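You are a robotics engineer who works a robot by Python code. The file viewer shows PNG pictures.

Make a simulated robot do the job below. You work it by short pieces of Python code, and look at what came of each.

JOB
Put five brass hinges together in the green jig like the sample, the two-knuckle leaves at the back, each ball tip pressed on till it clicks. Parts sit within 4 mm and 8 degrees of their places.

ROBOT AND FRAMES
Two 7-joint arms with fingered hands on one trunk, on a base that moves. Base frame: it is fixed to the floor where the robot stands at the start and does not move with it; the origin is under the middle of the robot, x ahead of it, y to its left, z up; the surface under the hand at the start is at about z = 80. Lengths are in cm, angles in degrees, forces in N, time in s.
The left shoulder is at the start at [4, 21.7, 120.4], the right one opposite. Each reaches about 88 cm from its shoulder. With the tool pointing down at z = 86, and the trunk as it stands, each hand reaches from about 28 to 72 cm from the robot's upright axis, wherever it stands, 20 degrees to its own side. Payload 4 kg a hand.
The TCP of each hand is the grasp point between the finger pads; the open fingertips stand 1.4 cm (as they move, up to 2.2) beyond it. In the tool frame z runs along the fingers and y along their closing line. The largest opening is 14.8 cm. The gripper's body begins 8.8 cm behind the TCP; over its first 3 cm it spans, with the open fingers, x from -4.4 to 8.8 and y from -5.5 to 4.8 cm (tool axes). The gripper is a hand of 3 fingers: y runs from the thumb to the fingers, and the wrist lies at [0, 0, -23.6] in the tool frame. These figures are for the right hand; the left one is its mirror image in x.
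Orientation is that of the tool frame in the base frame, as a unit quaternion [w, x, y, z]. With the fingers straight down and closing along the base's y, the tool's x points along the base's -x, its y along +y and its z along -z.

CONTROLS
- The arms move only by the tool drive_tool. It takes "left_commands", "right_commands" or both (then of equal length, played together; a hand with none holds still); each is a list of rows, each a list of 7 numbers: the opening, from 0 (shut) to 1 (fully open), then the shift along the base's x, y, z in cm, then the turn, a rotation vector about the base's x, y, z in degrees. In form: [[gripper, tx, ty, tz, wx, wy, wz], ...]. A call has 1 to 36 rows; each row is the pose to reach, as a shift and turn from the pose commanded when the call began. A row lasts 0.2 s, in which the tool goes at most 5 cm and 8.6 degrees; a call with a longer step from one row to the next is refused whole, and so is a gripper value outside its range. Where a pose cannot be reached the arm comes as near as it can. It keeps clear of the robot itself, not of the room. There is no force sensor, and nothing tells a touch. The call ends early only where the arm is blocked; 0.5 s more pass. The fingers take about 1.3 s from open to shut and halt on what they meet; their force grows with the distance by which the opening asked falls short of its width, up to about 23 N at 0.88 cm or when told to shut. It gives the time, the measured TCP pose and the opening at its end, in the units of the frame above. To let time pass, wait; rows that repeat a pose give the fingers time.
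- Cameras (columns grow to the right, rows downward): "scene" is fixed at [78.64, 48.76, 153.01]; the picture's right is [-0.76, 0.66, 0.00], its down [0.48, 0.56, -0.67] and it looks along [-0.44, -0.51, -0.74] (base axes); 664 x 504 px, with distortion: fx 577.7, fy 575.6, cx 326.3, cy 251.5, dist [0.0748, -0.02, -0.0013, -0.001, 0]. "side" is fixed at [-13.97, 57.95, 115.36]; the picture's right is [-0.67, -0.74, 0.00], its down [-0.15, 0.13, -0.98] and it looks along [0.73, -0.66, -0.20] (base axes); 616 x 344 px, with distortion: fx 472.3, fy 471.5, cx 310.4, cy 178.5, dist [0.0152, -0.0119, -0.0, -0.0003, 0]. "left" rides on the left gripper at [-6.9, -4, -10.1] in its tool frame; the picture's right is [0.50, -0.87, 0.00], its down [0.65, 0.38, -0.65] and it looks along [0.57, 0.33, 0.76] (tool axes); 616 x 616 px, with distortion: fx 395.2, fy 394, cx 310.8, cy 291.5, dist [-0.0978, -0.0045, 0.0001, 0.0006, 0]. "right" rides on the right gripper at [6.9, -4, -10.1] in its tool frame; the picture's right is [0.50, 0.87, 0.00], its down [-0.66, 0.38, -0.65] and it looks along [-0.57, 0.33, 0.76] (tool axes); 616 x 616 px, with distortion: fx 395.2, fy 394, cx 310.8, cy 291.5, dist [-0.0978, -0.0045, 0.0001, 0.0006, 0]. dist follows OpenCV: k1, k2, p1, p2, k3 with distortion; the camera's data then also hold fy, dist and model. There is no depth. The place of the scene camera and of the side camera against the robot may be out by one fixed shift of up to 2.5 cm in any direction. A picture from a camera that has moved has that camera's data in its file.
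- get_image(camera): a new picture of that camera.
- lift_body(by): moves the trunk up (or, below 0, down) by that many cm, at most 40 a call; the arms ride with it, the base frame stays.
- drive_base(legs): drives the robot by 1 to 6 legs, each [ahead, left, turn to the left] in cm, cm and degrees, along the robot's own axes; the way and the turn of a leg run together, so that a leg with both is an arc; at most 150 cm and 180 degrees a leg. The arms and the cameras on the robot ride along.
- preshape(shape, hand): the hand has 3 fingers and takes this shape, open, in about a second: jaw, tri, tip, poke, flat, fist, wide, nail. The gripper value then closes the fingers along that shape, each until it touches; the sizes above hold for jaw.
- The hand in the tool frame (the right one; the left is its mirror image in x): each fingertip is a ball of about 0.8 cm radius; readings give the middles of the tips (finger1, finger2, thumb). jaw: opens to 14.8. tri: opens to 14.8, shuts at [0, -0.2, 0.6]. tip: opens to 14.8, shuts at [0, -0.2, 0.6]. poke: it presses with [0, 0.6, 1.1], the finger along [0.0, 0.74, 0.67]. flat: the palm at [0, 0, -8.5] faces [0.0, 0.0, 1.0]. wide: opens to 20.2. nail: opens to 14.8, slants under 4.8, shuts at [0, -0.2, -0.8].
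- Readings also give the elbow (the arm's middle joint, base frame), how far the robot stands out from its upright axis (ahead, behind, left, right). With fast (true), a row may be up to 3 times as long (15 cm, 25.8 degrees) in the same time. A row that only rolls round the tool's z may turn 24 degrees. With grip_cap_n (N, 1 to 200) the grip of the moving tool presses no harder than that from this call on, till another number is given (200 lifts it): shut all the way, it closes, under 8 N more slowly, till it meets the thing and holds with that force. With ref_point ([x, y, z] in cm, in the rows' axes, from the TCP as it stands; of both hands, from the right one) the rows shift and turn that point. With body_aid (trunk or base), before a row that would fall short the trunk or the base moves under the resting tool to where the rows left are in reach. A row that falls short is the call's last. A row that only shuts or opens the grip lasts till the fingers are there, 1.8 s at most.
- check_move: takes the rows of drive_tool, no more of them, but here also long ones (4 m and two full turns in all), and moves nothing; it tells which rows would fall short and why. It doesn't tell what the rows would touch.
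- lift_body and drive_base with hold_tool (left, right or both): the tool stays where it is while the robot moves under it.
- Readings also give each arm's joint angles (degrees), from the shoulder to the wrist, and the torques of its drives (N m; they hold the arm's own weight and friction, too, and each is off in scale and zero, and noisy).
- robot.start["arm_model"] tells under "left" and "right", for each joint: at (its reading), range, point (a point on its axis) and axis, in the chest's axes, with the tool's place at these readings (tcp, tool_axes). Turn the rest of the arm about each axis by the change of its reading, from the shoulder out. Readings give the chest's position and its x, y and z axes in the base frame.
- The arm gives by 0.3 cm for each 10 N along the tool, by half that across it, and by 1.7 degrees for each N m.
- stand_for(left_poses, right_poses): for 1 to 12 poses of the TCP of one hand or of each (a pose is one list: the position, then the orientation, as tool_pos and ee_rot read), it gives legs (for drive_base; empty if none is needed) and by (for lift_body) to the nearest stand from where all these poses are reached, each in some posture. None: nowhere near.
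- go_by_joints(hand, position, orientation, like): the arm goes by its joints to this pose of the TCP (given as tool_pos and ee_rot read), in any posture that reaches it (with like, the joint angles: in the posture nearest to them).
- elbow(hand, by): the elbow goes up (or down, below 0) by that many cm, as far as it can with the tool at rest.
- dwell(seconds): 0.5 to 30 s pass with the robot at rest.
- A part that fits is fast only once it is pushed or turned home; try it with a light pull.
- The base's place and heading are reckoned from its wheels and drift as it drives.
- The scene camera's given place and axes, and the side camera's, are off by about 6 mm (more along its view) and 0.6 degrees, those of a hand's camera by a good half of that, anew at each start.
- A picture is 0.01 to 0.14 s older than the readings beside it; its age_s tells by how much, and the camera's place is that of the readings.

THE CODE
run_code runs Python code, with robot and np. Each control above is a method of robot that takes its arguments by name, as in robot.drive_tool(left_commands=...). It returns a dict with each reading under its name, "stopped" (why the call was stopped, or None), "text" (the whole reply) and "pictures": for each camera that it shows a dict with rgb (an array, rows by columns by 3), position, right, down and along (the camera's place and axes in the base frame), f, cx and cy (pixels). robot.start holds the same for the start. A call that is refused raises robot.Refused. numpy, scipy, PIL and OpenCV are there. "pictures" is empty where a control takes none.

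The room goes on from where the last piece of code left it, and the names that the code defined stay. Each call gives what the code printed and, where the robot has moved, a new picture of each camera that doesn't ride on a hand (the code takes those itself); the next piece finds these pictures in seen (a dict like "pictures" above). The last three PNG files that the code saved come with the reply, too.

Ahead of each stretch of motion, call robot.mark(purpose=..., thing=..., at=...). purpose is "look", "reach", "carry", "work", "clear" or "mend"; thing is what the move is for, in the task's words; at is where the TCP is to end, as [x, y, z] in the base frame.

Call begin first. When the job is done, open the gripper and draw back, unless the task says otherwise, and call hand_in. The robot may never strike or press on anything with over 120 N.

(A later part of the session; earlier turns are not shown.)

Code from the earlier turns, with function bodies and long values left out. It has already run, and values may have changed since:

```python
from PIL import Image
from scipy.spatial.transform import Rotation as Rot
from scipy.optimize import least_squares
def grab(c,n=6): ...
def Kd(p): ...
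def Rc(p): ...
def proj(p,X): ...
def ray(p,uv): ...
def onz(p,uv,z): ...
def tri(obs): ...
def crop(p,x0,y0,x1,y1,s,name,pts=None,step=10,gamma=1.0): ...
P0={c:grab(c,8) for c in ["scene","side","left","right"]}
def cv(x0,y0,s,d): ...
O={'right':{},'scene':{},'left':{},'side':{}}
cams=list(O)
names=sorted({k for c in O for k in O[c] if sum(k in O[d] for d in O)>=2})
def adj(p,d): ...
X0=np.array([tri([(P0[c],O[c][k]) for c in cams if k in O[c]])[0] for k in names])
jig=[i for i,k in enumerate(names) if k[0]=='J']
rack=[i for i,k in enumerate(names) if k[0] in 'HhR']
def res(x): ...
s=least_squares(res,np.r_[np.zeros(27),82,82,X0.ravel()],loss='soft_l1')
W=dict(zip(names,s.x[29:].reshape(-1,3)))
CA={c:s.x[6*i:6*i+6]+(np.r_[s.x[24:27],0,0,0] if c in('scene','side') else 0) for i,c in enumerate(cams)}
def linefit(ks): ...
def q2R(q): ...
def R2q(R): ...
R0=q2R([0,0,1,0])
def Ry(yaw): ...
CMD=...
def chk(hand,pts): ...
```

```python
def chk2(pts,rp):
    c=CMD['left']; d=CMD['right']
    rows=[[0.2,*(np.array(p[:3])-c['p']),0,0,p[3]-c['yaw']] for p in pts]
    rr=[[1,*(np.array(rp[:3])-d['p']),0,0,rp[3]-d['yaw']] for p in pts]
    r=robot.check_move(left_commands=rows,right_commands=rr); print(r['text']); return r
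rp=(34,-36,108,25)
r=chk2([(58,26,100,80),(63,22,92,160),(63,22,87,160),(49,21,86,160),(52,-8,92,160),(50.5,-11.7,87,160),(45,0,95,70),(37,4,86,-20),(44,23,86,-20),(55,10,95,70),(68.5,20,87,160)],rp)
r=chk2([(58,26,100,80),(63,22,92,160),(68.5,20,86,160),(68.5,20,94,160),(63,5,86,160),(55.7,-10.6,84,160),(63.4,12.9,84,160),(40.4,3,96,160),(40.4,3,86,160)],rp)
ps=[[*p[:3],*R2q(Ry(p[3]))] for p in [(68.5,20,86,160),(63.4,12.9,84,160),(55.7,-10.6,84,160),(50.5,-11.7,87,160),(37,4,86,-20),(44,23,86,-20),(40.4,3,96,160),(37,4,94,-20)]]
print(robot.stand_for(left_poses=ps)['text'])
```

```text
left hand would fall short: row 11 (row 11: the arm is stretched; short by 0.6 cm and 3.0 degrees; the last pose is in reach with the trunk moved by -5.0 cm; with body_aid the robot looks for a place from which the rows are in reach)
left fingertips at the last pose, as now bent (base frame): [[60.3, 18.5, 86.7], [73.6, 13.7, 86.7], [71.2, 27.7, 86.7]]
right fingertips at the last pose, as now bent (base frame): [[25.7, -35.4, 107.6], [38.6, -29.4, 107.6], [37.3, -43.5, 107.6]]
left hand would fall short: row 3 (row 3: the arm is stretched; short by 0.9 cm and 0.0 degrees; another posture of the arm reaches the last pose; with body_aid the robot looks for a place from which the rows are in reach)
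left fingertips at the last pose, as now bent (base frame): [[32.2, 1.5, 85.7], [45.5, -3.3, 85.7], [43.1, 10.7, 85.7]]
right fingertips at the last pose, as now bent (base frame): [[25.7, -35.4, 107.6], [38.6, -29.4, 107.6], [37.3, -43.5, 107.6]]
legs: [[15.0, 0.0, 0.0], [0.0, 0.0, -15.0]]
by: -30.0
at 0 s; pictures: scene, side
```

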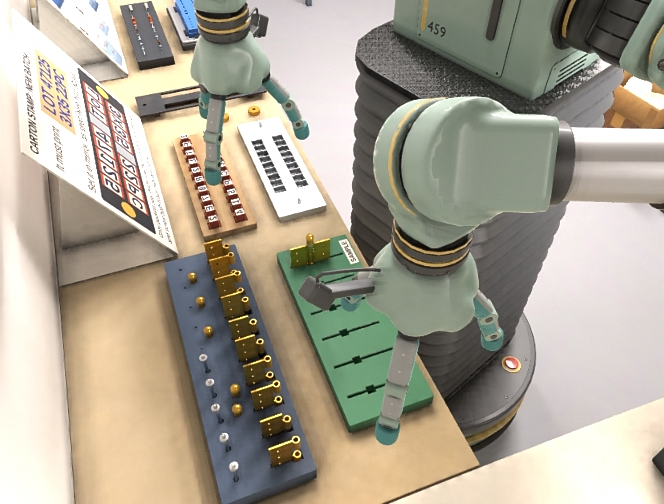

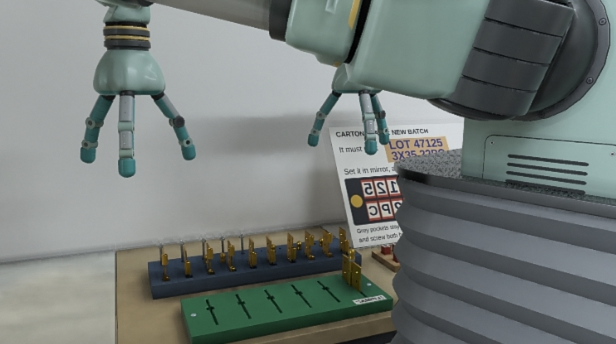

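```python
sc=adj(P0['scene'],CA['scene']); sd=adj(P0['side'],CA['side']); lf=adj(P0['left'],CA['left'])
def axd(p,uv):
    v=ray(p,uv)[0]; o=p['position']; t=-(o[:2]@v[:2])/(v[:2]@v[:2]); X=o+t*v; return X.round(1),round(np.hypot(*X[:2]),1),round(np.degrees(np.arctan2(X[1],X[0])))
for uv in [(393,300),(397,230),(398,170)]: print('side',axd(sd,uv))
for uv in [(356,60),(352,150),(352,230),(616,110),(560,260),(525,310)]: print('scene',axd(sc,uv))
for uv in [(462,180),(490,250),(545,355)]: print('left',axd(lf,uv))
U=np.array([np.cos(np.radians(-20.35)),np.sin(np.radians(-20.35)),0]); V=np.array([-U[1],U[0],0])
E=onz(sc,[(480,466),(345,225),(290,120)],80); print(E,E@U)
crop(P0['scene'],330,0,664,300,3,'a.png'); crop(P0['side'],330,100,616,344,4,'b.png')
```

```text
side (array([18. , 13.4, 91.3]), np.float64(22.4), 37)
side (array([ 17.9,  13.3, 100.2]), np.float64(22.3), 37)
side (array([ 18. ,  13.5, 107.5]), np.float64(22.5), 37)
scene (array([ 16.2, -15.7, 104.4]), np.float64(22.6), -44)
scene (array([ 16.4, -15.7,  85.7]), np.float64(22.7), -44)
scene (array([ 15.8, -15.4,  63.5]), np.float64(22.1), -44)
scene (array([ -6.5,  18.9, 101.7]), np.float64(20.0), 109)
scene (array([-6.7, 20.7, 67.6]), np.float64(21.8), 108)
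scene (array([-6.5, 18.3, 48.5]), np.float64(19.4), 109)
left (array([-2.8, 12.5, 15.5]), np.float64(12.8), 103)
left (array([-2.7, 16. , 47.2]), np.float64(16.3), 100)
left (array([-2.6, 16.9, 76.7]), np.float64(17.1), 99)
[[ 43.42  38.29  80.  ]
 [ 27.02  -5.81  80.  ]
 [ 14.44 -37.59  80.  ]] [27.39 27.35 26.61]
at 0 s; pictures: a.png, b.png
```

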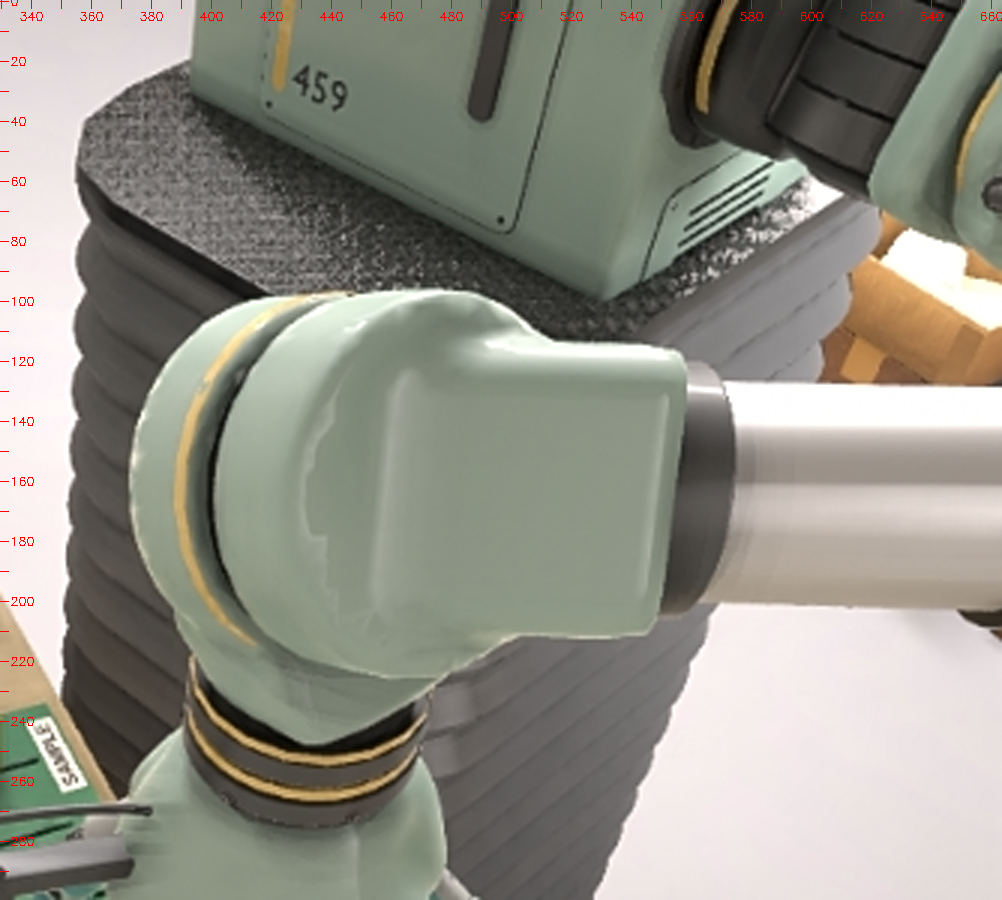

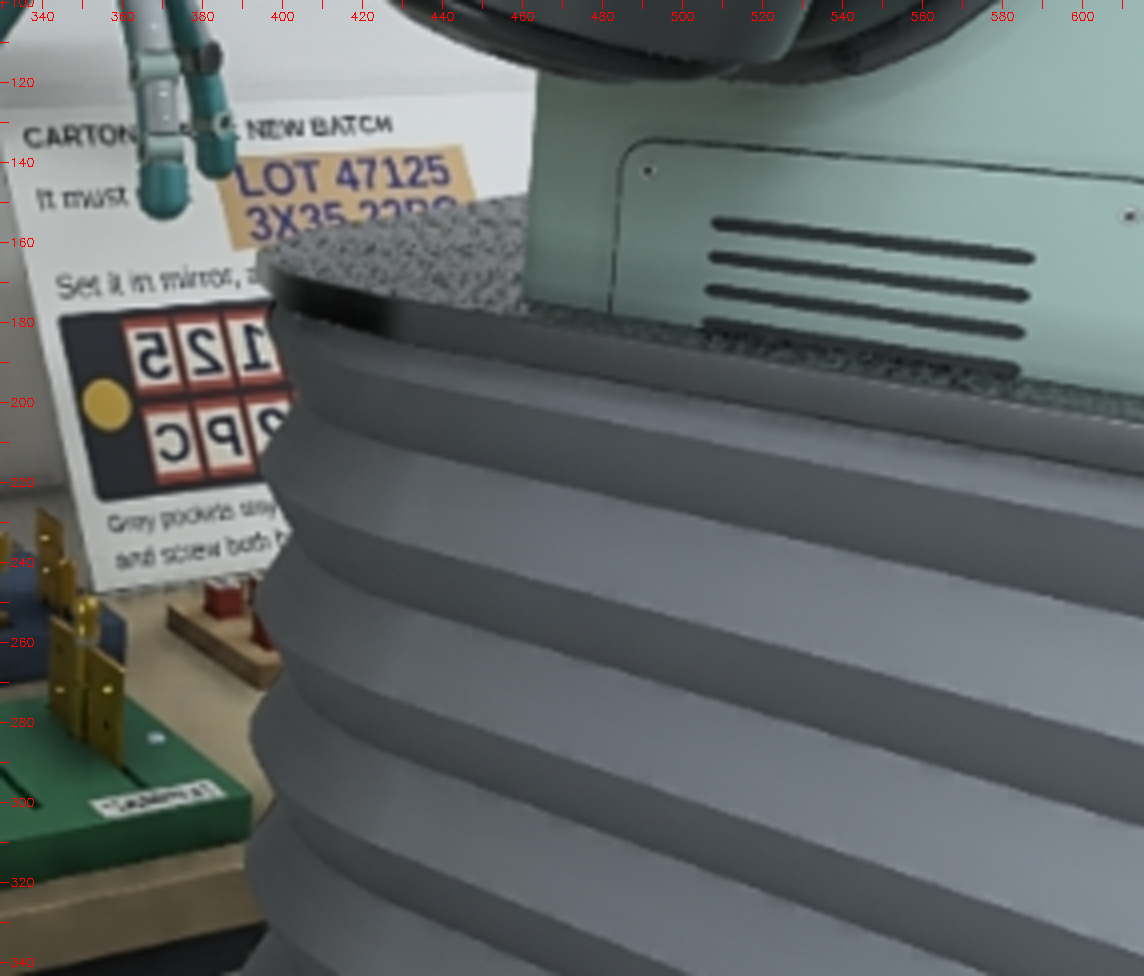

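```python
robot.mark(purpose="reach",thing="two-knuckle leaf",at=[63.1,21.9,86.9])
r=robot.drive_base(legs=[[0,0,-20.3]]); print(r['text'])
LAST=r
```

```text
time: 1.4
left_tool_pos: [59.2, 10.75, 106.65]
left_ee_rot: [-0.001, 0.171, 0.985, 0.002]
left_grip_width: 14.79
left_shape: jaw
left_fingertips: [[-7.14, 4.14, 0.63], [7.04, 4.08, 0.58], [0.04, -8.25, 0.6]]
left_joint angles: [110.3, 48.1, -103.1, 92.3, -113.1, 111.8, -83.7]
left_joint torques: [15.4, -1.88, 6.06, -1.73, 0.21, -0.11, 0.0]
left_elbow: [43.12, 34.49, 129.12]
right_tool_pos: [38.88, -22.94, 106.53]
right_ee_rot: [-0.001, 0.173, 0.985, 0.0]
right_grip_width: 14.79
right_shape: jaw
right_fingertips: [[7.09, 4.11, 0.57], [-7.15, 4.14, 0.62], [0.02, -8.26, 0.59]]
right_joint angles: [98.7, 26.4, -82.7, 108.1, -120.9, 121.3, 131.3]
right_joint torques: [18.69, 0.88, 9.88, -1.72, -0.17, 0.09, -0.15]
right_elbow: [23.32, -46.05, 125.88]
trunk travel left (down, up): [-37.5, 13.1]
robot x, y, heading: [0.15, 0.21, -19.8]
stands out: [61.5, 27.6, 54.3, 41.6]
chest position: [0.57, -0.26, 120.38]
chest axes: [[0.9408, -0.339, -0.0049], [0.3391, 0.9408, 0.0004], [0.0044, -0.0021, 1.0]]
at 1 s; pictures: scene, side
```

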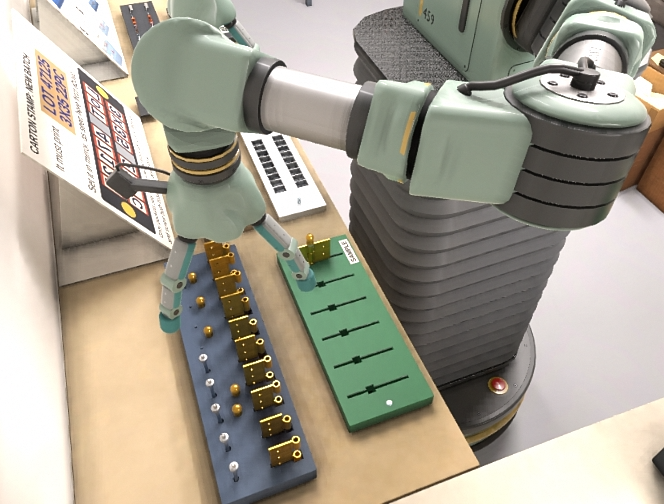

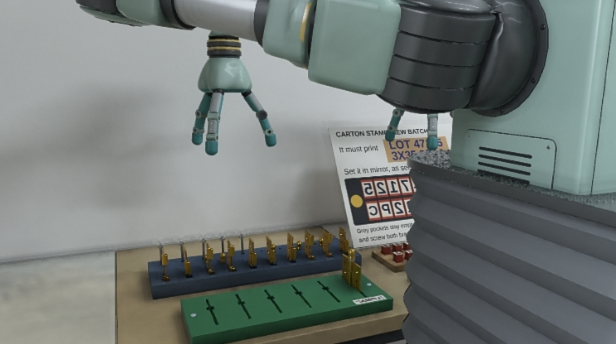

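```python
P1={c:grab(c,8) for c in ["scene","side","left","right"]}
CMD={h:dict(p=np.array(LAST[h+'_tool_pos'],float),yaw=-19.8,g=1.) for h in('left','right')}
def chkL(pts):
    c=CMD['left']; rows=[[0.2,*(np.array(p[:3])-c['p']),0,0,p[3]-c['yaw']] for p in pts]
    print(robot.check_move(left_commands=rows)['text'])
chkL([(61,16,100,70),(63,22,92,159.7),(63,22,87,159.7),(49,21,86,159.7),(52,-8,92,159.7),(52,-8,87,159.7),(45,0,95,70),(37,4,86,-20),(44,23,86,-20),(55,10,95,70),(68.5,20,87,159.7)])
chkL([(61,16,100,70),(63,22,92,159.7),(50.5,-11.7,92,159.7),(50.5,-11.7,87,159.7),(50.5,-11.7,94,70),(45,0,95,-20),(55,10,95,70),(55.7,-10.6,84,159.7)])
Image.fromarray(P1['left']['rgb']).resize((1232,1232),Image.LANCZOS).save('a.png')
Image.fromarray(P1['right']['rgb']).save('b.png')
```

```text
every row is in reach
left fingertips at the last pose, as now bent (base frame): [[60.3, 18.7, 86.5], [73.6, 13.8, 86.5], [71.2, 27.8, 86.5]]
every row is in reach
left fingertips at the last pose, as now bent (base frame): [[47.5, -11.9, 83.5], [60.8, -16.8, 83.5], [58.4, -2.8, 83.5]]
at 1 s; pictures: scene, side, a.png, b.png
```

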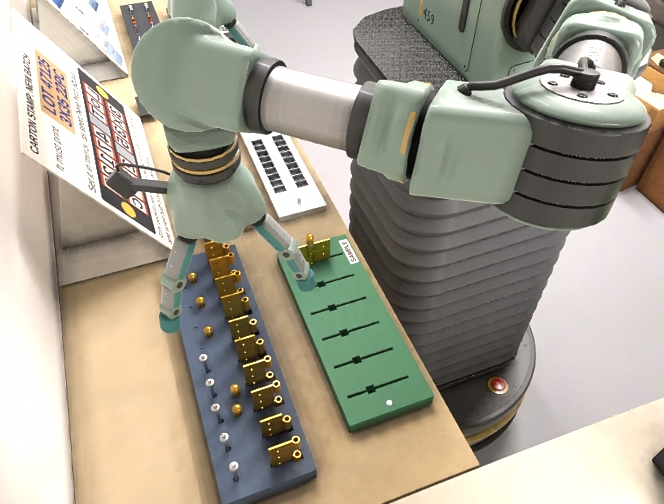

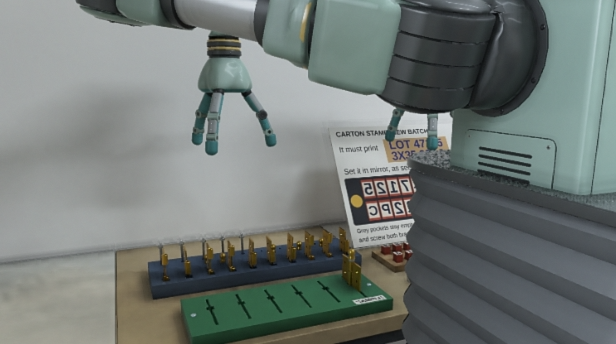

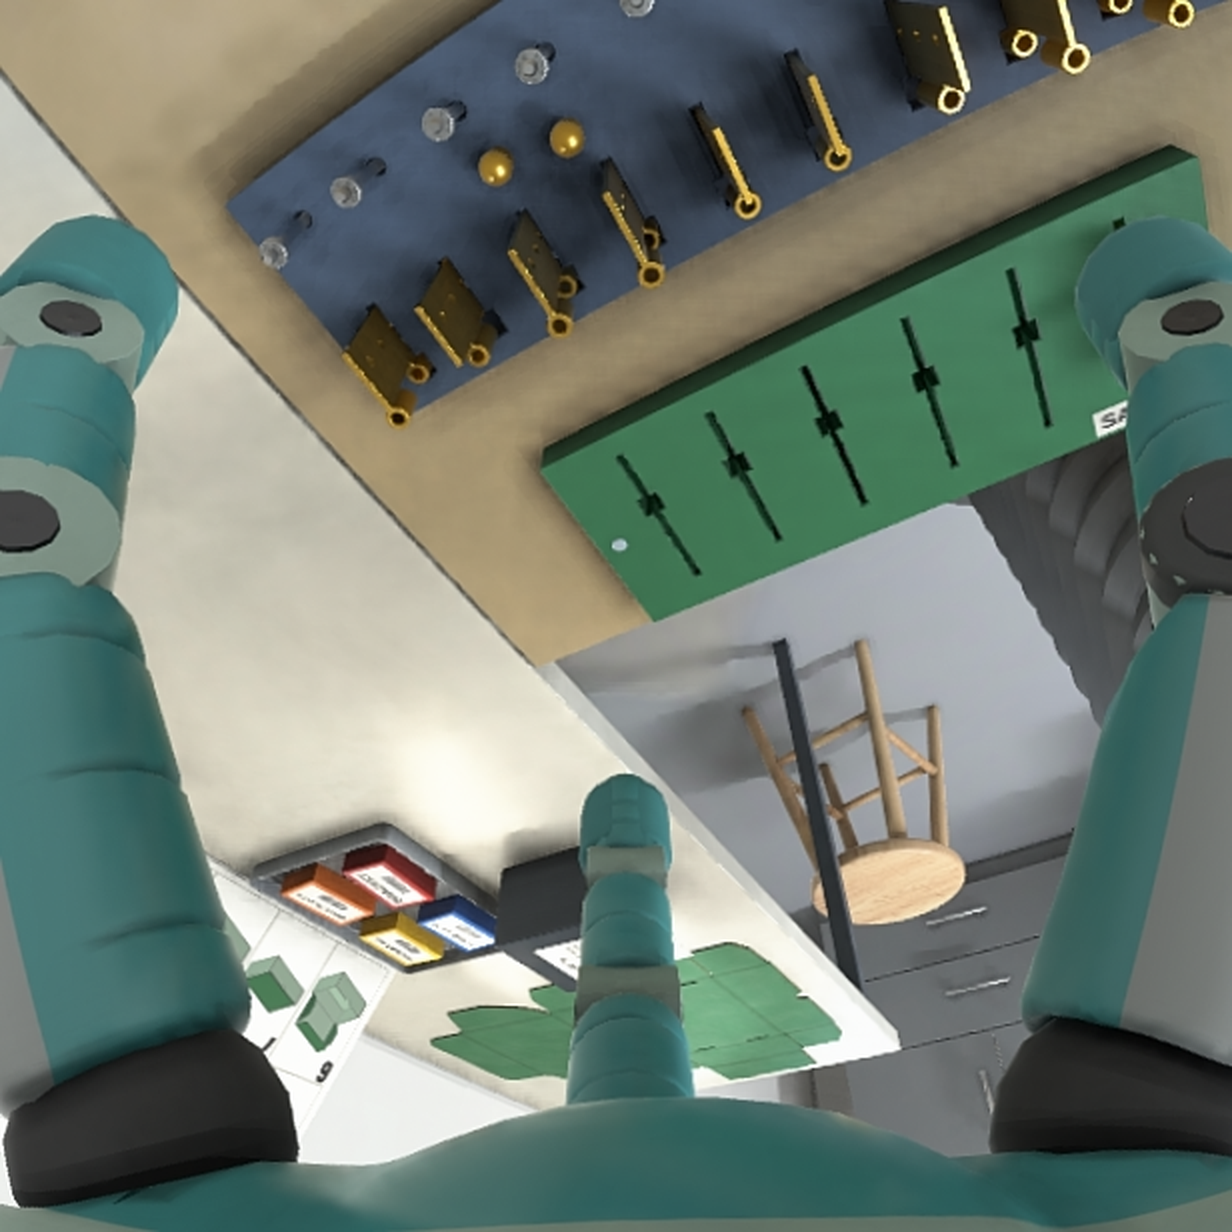

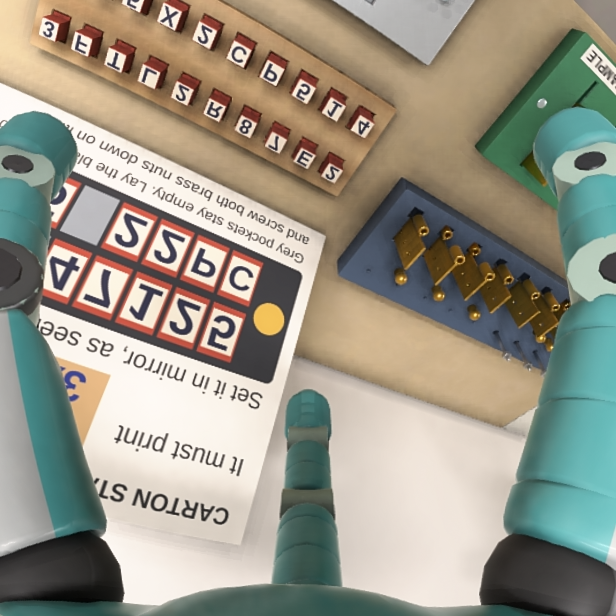

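```python
crop(P1['left'],100,20,350,230,6,'a.png',gamma=0.7)
crop(P1['left'],330,0,616,130,5,'b.png',gamma=0.7)
crop(P1['left'],260,70,616,320,4,'c.png')
```

```text
at 1 s; pictures: a.png, b.png, c.png
```

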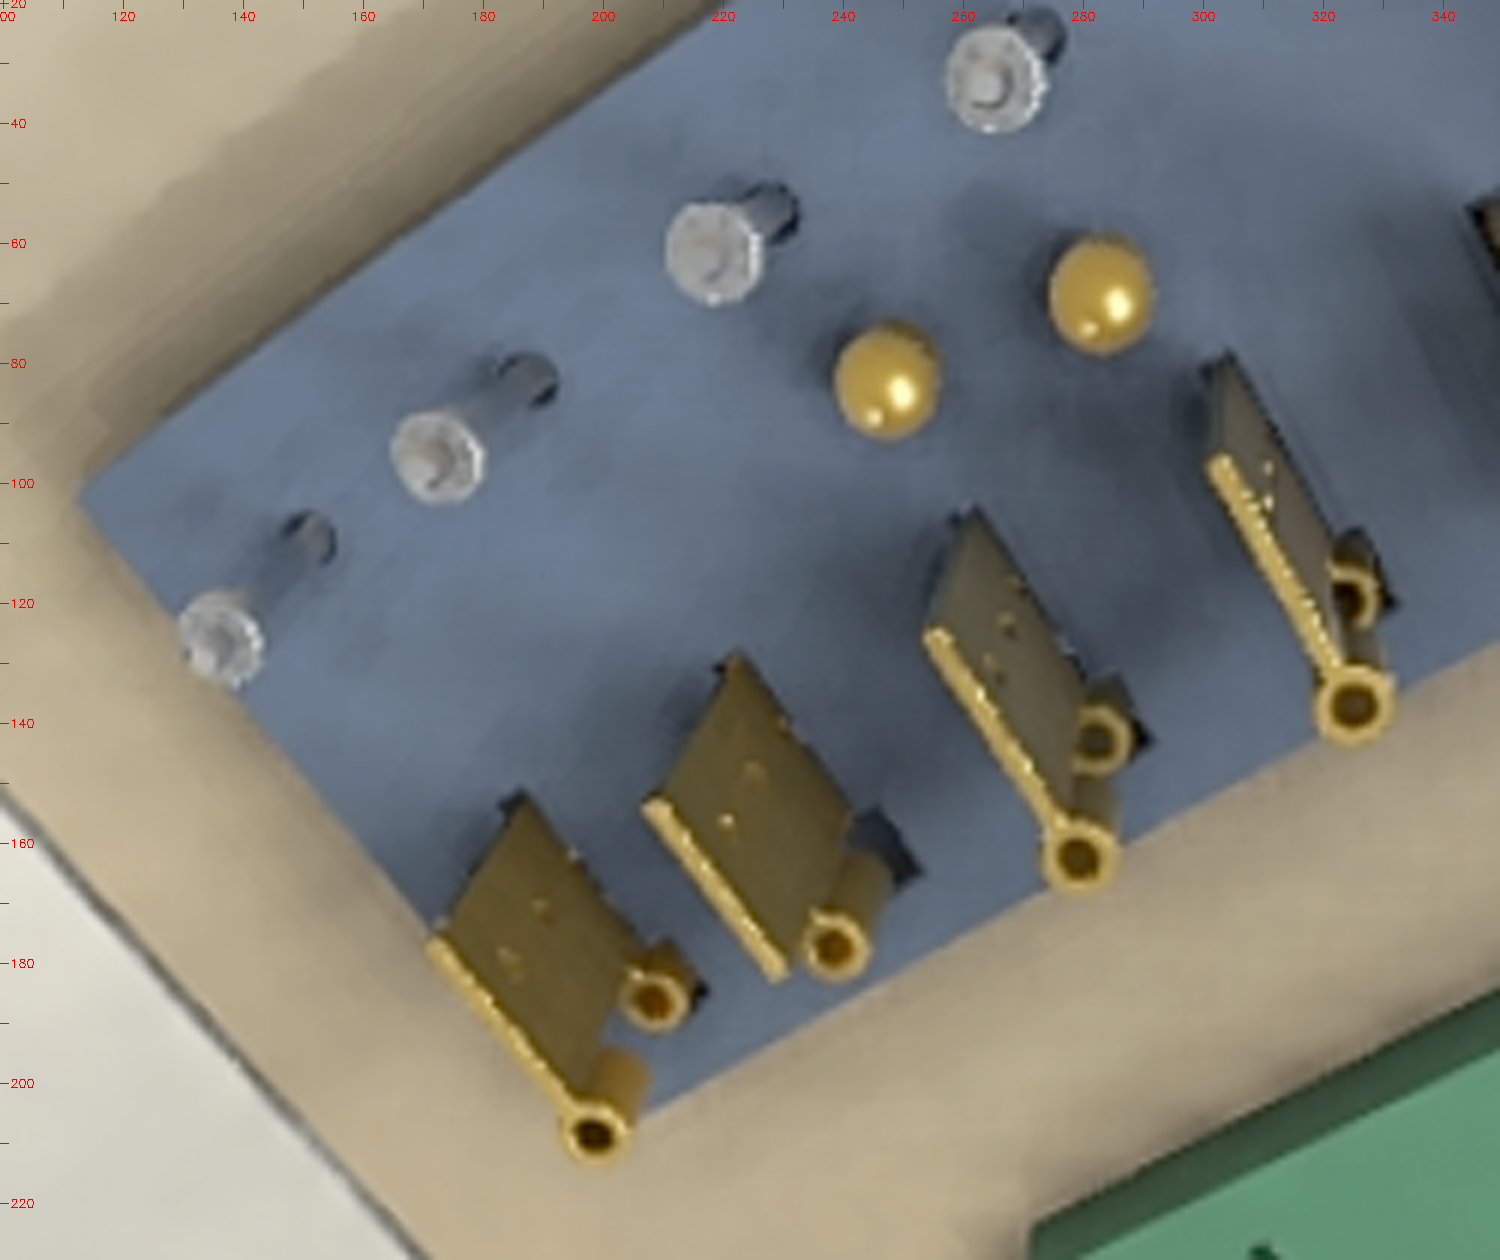

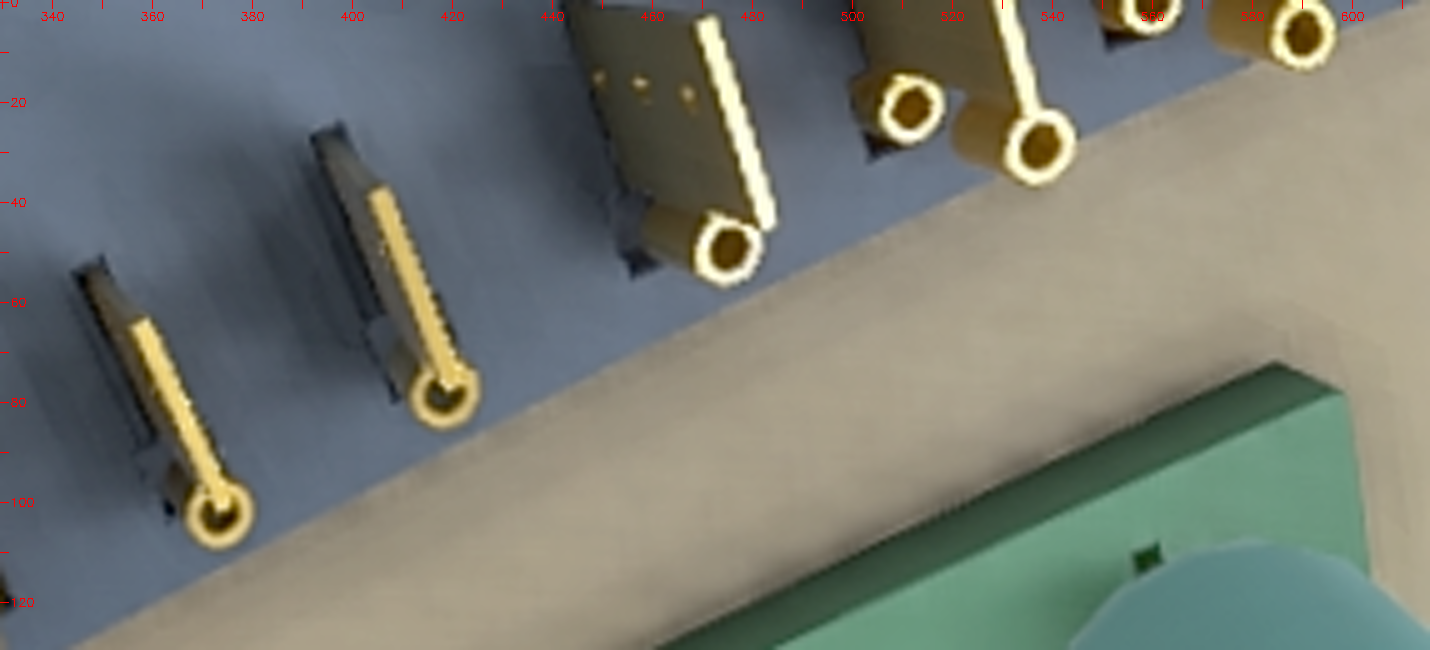

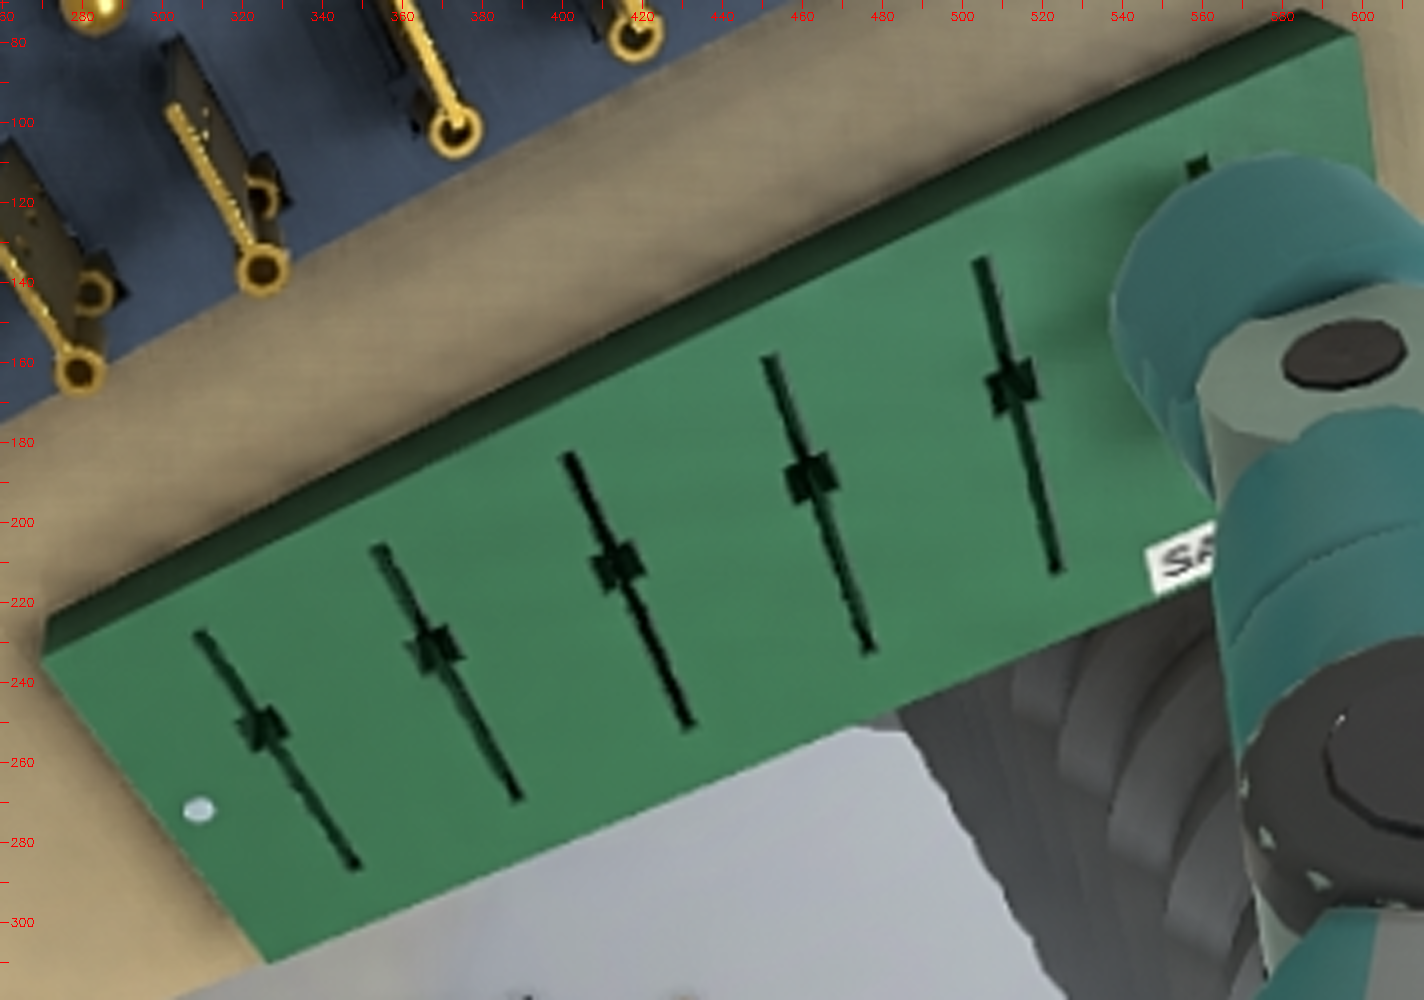

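```python
Z=np.array([0,0,1.]); M=np.array([U,V,Z])      # bench frame rows: u (back), v (left), z
def B(x): return M@np.array(x,float)           # base -> bench
def Wd(b): return M.T@np.array(b,float)        # bench -> base
YA=159.65; YB=-20.35
for h in CMD: CMD[h]['tilt']=np.zeros(2)
def Rof(yaw,tilt): return Rot.from_rotvec(np.radians(tilt[0]*U+tilt[1]*V))*Ry(yaw)
LOG=[]
def state(h='left'):
    c=CMD[h]; return np.r_[B(c['p']),c['yaw'],c['tilt'],c['g']]
def rows_of(S,h='left'):
    c=CMD[h]; Ri=Rof(c['yaw'],c['tilt']).inv()
    return [[float(np.clip(s[6],0,1)),*map(float,Wd(s[:3])-c['p']),*map(float,np.degrees((Rof(s[3],s[4:6])*Ri).as_rotvec()))] for s in S]
def run(S,h='left',quiet=False,**kw):
    global LAST
    S=np.array(S); r=robot.drive_tool(**{h+'_commands':rows_of(S,h)},**kw); LAST=r
    s=S[-1]; CMD[h].update(p=Wd(s[:3]),yaw=s[3],tilt=s[4:6].copy(),g=s[6]); LOG.append((s.copy(),{k:v for k,v in r.items() if k!='pictures'}))
    if r['stopped']: print('STOPPED',r['stopped'],r['text'])
    if not quiet: rep(r,h)
    return r
def rep(r,h='left'):
    c=CMD[h]; e=np.degrees((q2R(r[h+'_ee_rot'])*Rof(c['yaw'],c['tilt']).inv()).as_rotvec())
    print('t',r['time'],'cmd',B(c['p']),'err',B(r[h+'_tool_pos'])-B(c['p']),'rot',B(e),'w',r[h+'_grip_width'],'tips',r[h+'_fingertips'],'\n   tq',r[h+'_joint torques'],'q',r[h+'_joint angles'],'chest z',r['chest position'][2])
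def tgt(base=None,**k):
    s=(state() if base is None else np.array(base,float)).copy()
    for n,i in dict(u=0,v=1,z=2,yaw=3,tu=4,tv=5,g=6).items():
        if n in k: s[i]=k[n]
        if 'd'+n in k: s[i]+=k['d'+n]
    if 'w' in k: s[6]=k['w']/14.8
    return s
def ease(n,a=0.3):
    t=(np.arange(n*20)+.5)/(n*20); vel=np.minimum(1,np.minimum(t,1-t)/a); c=np.cumsum(vel); c/=c[-1]; return c[19::20]
def seg(a,b,n,e=0.3):
    f=ease(n,e) if e else np.arange(1,n+1)/n
    return [a+(b-a)*x for x in f]
def shot(n=4):
    p=grab('left',n); p['tcp']=np.array(LAST['left_tool_pos']); p['q']=np.array(LAST['left_ee_rot']); p['cmd']=state(); p['tips']=np.array(LAST['left_fingertips']); SH.append(p); return p
SH=[]
k=B(W['K9']); print(k)
T=tgt(u=k[0]+2.15,v=k[1]-0.3,z=91.5,yaw=YA,w=2.4)
robot.mark(purpose="reach",thing="two-knuckle leaf",at=list(Wd(tgt(T,z=86.9)[:3])))
S=seg(state(),T,26,0.17)
print(robot.check_move(left_commands=rows_of(S))['text'])
r=run(S); print(r['text'])
p=shot(6)
Image.fromarray(p['rgb']).resize((1232,1232),Image.LANCZOS).save('a.png')
```

```text
[49.43 42.46 87.52]
every row is in reach
left fingertips at the last pose, as now bent (base frame): [[54.8, 20.3, 91.0], [68.2, 15.4, 91.0], [65.8, 29.4, 91.0]]
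t 7.7 cmd [51.58 42.16 91.5 ] err [-0.08  0.09  0.05] rot [-0.02  0.11 -0.38] w 2.36 tips [[-1.66, 1.05, 0.52], [1.67, 1.02, 0.55], [0.01, -1.96, 0.55]] 
   tq [14.61, 3.1, 6.04, 0.89, 0.15, 0.04, -0.01] q [78.4, 58.6, -81.3, 85.4, -130.0, 107.0, 81.5] chest z 120.4
time: 7.7
left_tool_pos: [62.98, 21.71, 91.55]
left_ee_rot: [0.0, 0.984, -0.18, -0.001]
left_grip_width: 2.36
left_shape: jaw
left_fingertips: [[-1.66, 1.05, 0.52], [1.67, 1.02, 0.55], [0.01, -1.96, 0.55]]
left_joint angles: [78.4, 58.6, -81.3, 85.4, -130.0, 107.0, 81.5]
left_joint torques: [14.61, 3.1, 6.04, 0.89, 0.15, 0.04, -0.01]
left_elbow: [41.01, 39.95, 116.38]
right_tool_pos: [39.07, -22.86, 106.54]
right_ee_rot: [-0.002, 0.173, 0.985, 0.0]
right_grip_width: 14.79
right_shape: jaw
right_fingertips: [[7.09, 4.11, 0.57], [-7.15, 4.14, 0.62], [0.02, -8.26, 0.59]]
right_joint angles: [98.7, 26.4, -82.7, 108.0, -120.9, 121.3, 131.2]
right_joint torques: [18.87, 1.67, 10.31, -1.54, -0.15, 0.1, -0.04]
right_elbow: [23.32, -46.05, 125.88]
left joints allow a turn about the tool's z of: [260.0, -110.0]
trunk travel left (down, up): [-37.5, 13.1]
robot x, y, heading: [0.15, 0.21, -19.8]
stands out: [57.7, 27.6, 58.2, 41.3]
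chest position: [0.62, -0.02, 120.4]
chest axes: [[0.9408, -0.339, -0.0046], [0.339, 0.9408, -0.0012], [0.0047, -0.0004, 1.0]]
at 8 s; pictures: scene, side, a.png
```

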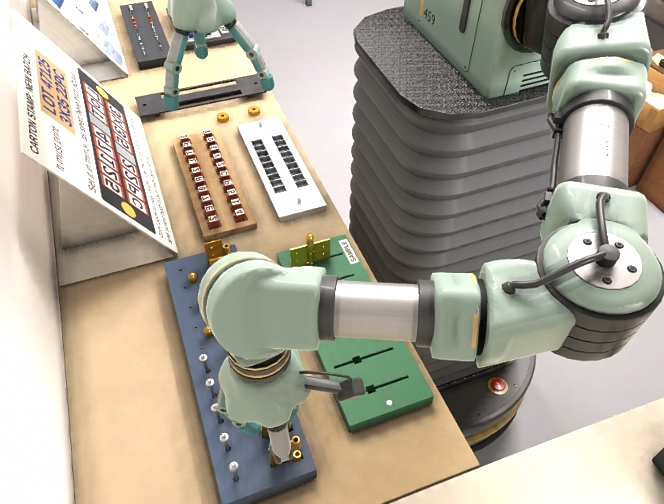

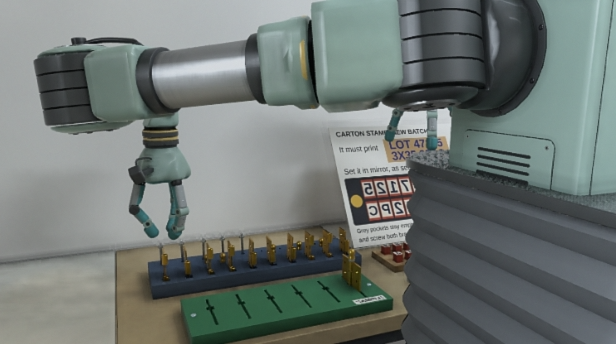

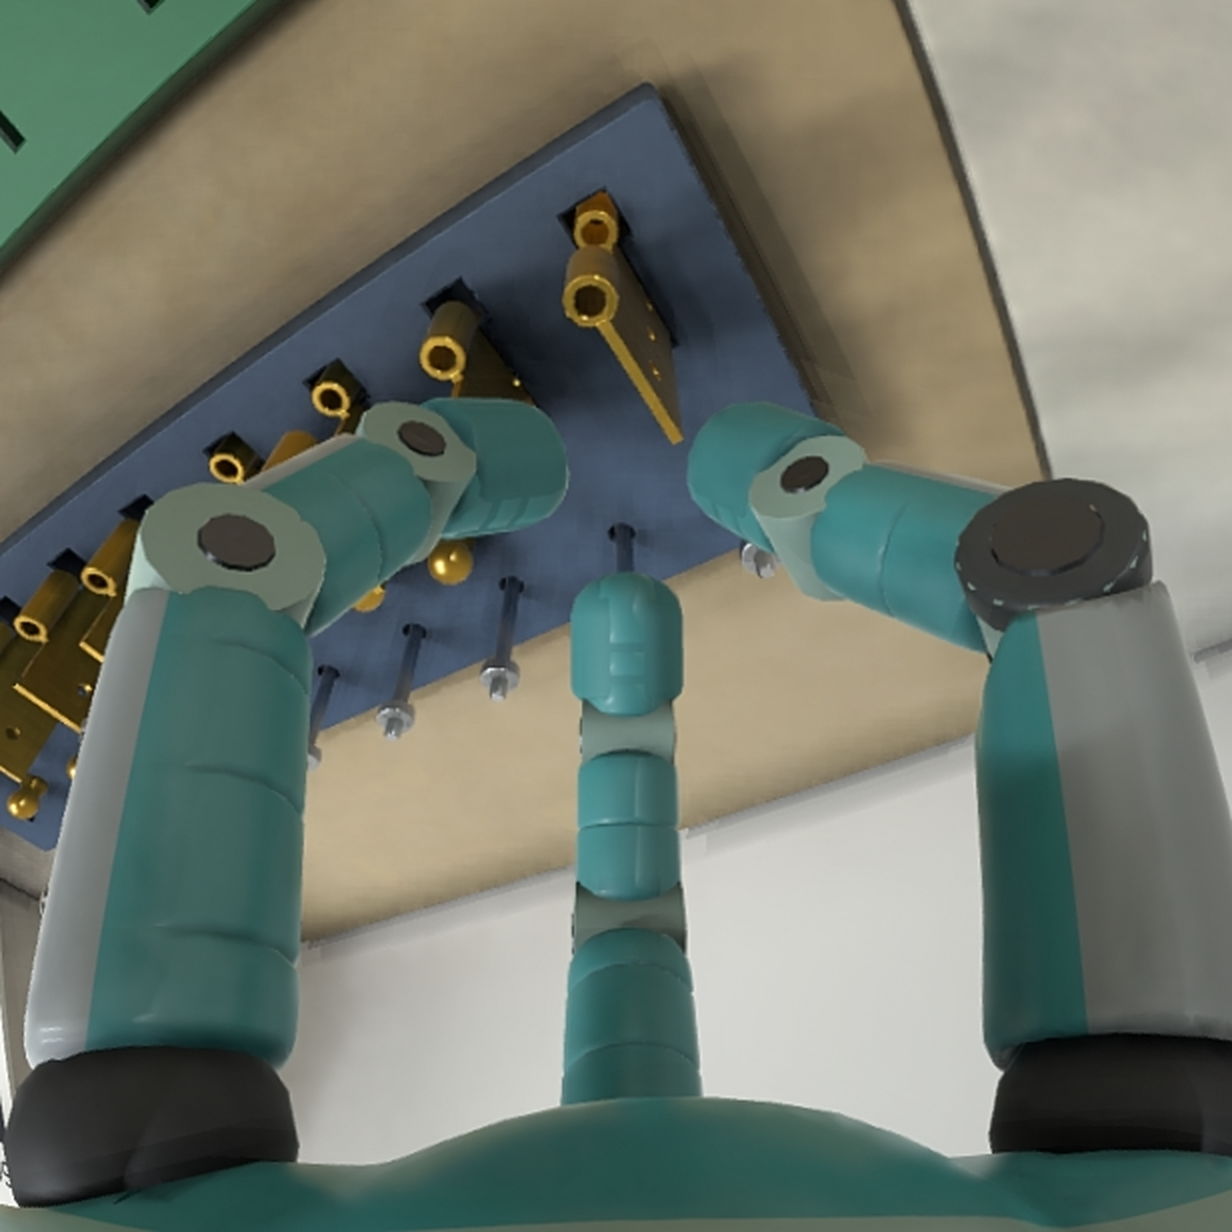

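```python
p=SH[-1]
ks=[k for k in W if k[0] in 'KWEHPBR' or k[0]=='J']
crop(p,200,30,420,240,6,'a.png',pts=proj(p,[W[k] for k in ks]),gamma=0.75)
crop(p,140,240,400,390,5,'b.png',pts=proj(p,[W[k] for k in ks]),gamma=0.75)
crop(p,0,160,200,430,5,'c.png',pts=proj(p,[W[k] for k in ks]),gamma=0.75)
print({k:v for k,v in p.items() if k!='rgb'})
```

```text
{'position': array([ 58.12,  27.84, 101.5 ]), 'right': array([ 0.77,  0.63, -0.  ]), 'down': array([ 0.48, -0.59,  0.65]), 'along': array([ 0.41, -0.51, -0.76]), 'f': 395.2, 'cx': 310.8, 'cy': 291.5, 'fy': 394.0, 'dist': array([-0.1, -0. ,  0. ,  0. ,  0. ]), 'model': 'radial', 'age_s': 0.12, 'name': 'left', 'tcp': array([62.98, 21.71, 91.55]), 'q': array([ 0.  ,  0.98, -0.18, -0.  ]), 'cmd': array([ 51.58,  42.16,  91.5 , 159.65,   0.  ,   0.  ,   0.16]), 'tips': array([[-1.66,  1.05,  0.52],
       [ 1.67,  1.02,  0.55],
       [ 0.01, -1.96,  0.55]])}
at 8 s; pictures: a.png, b.png, c.png
```

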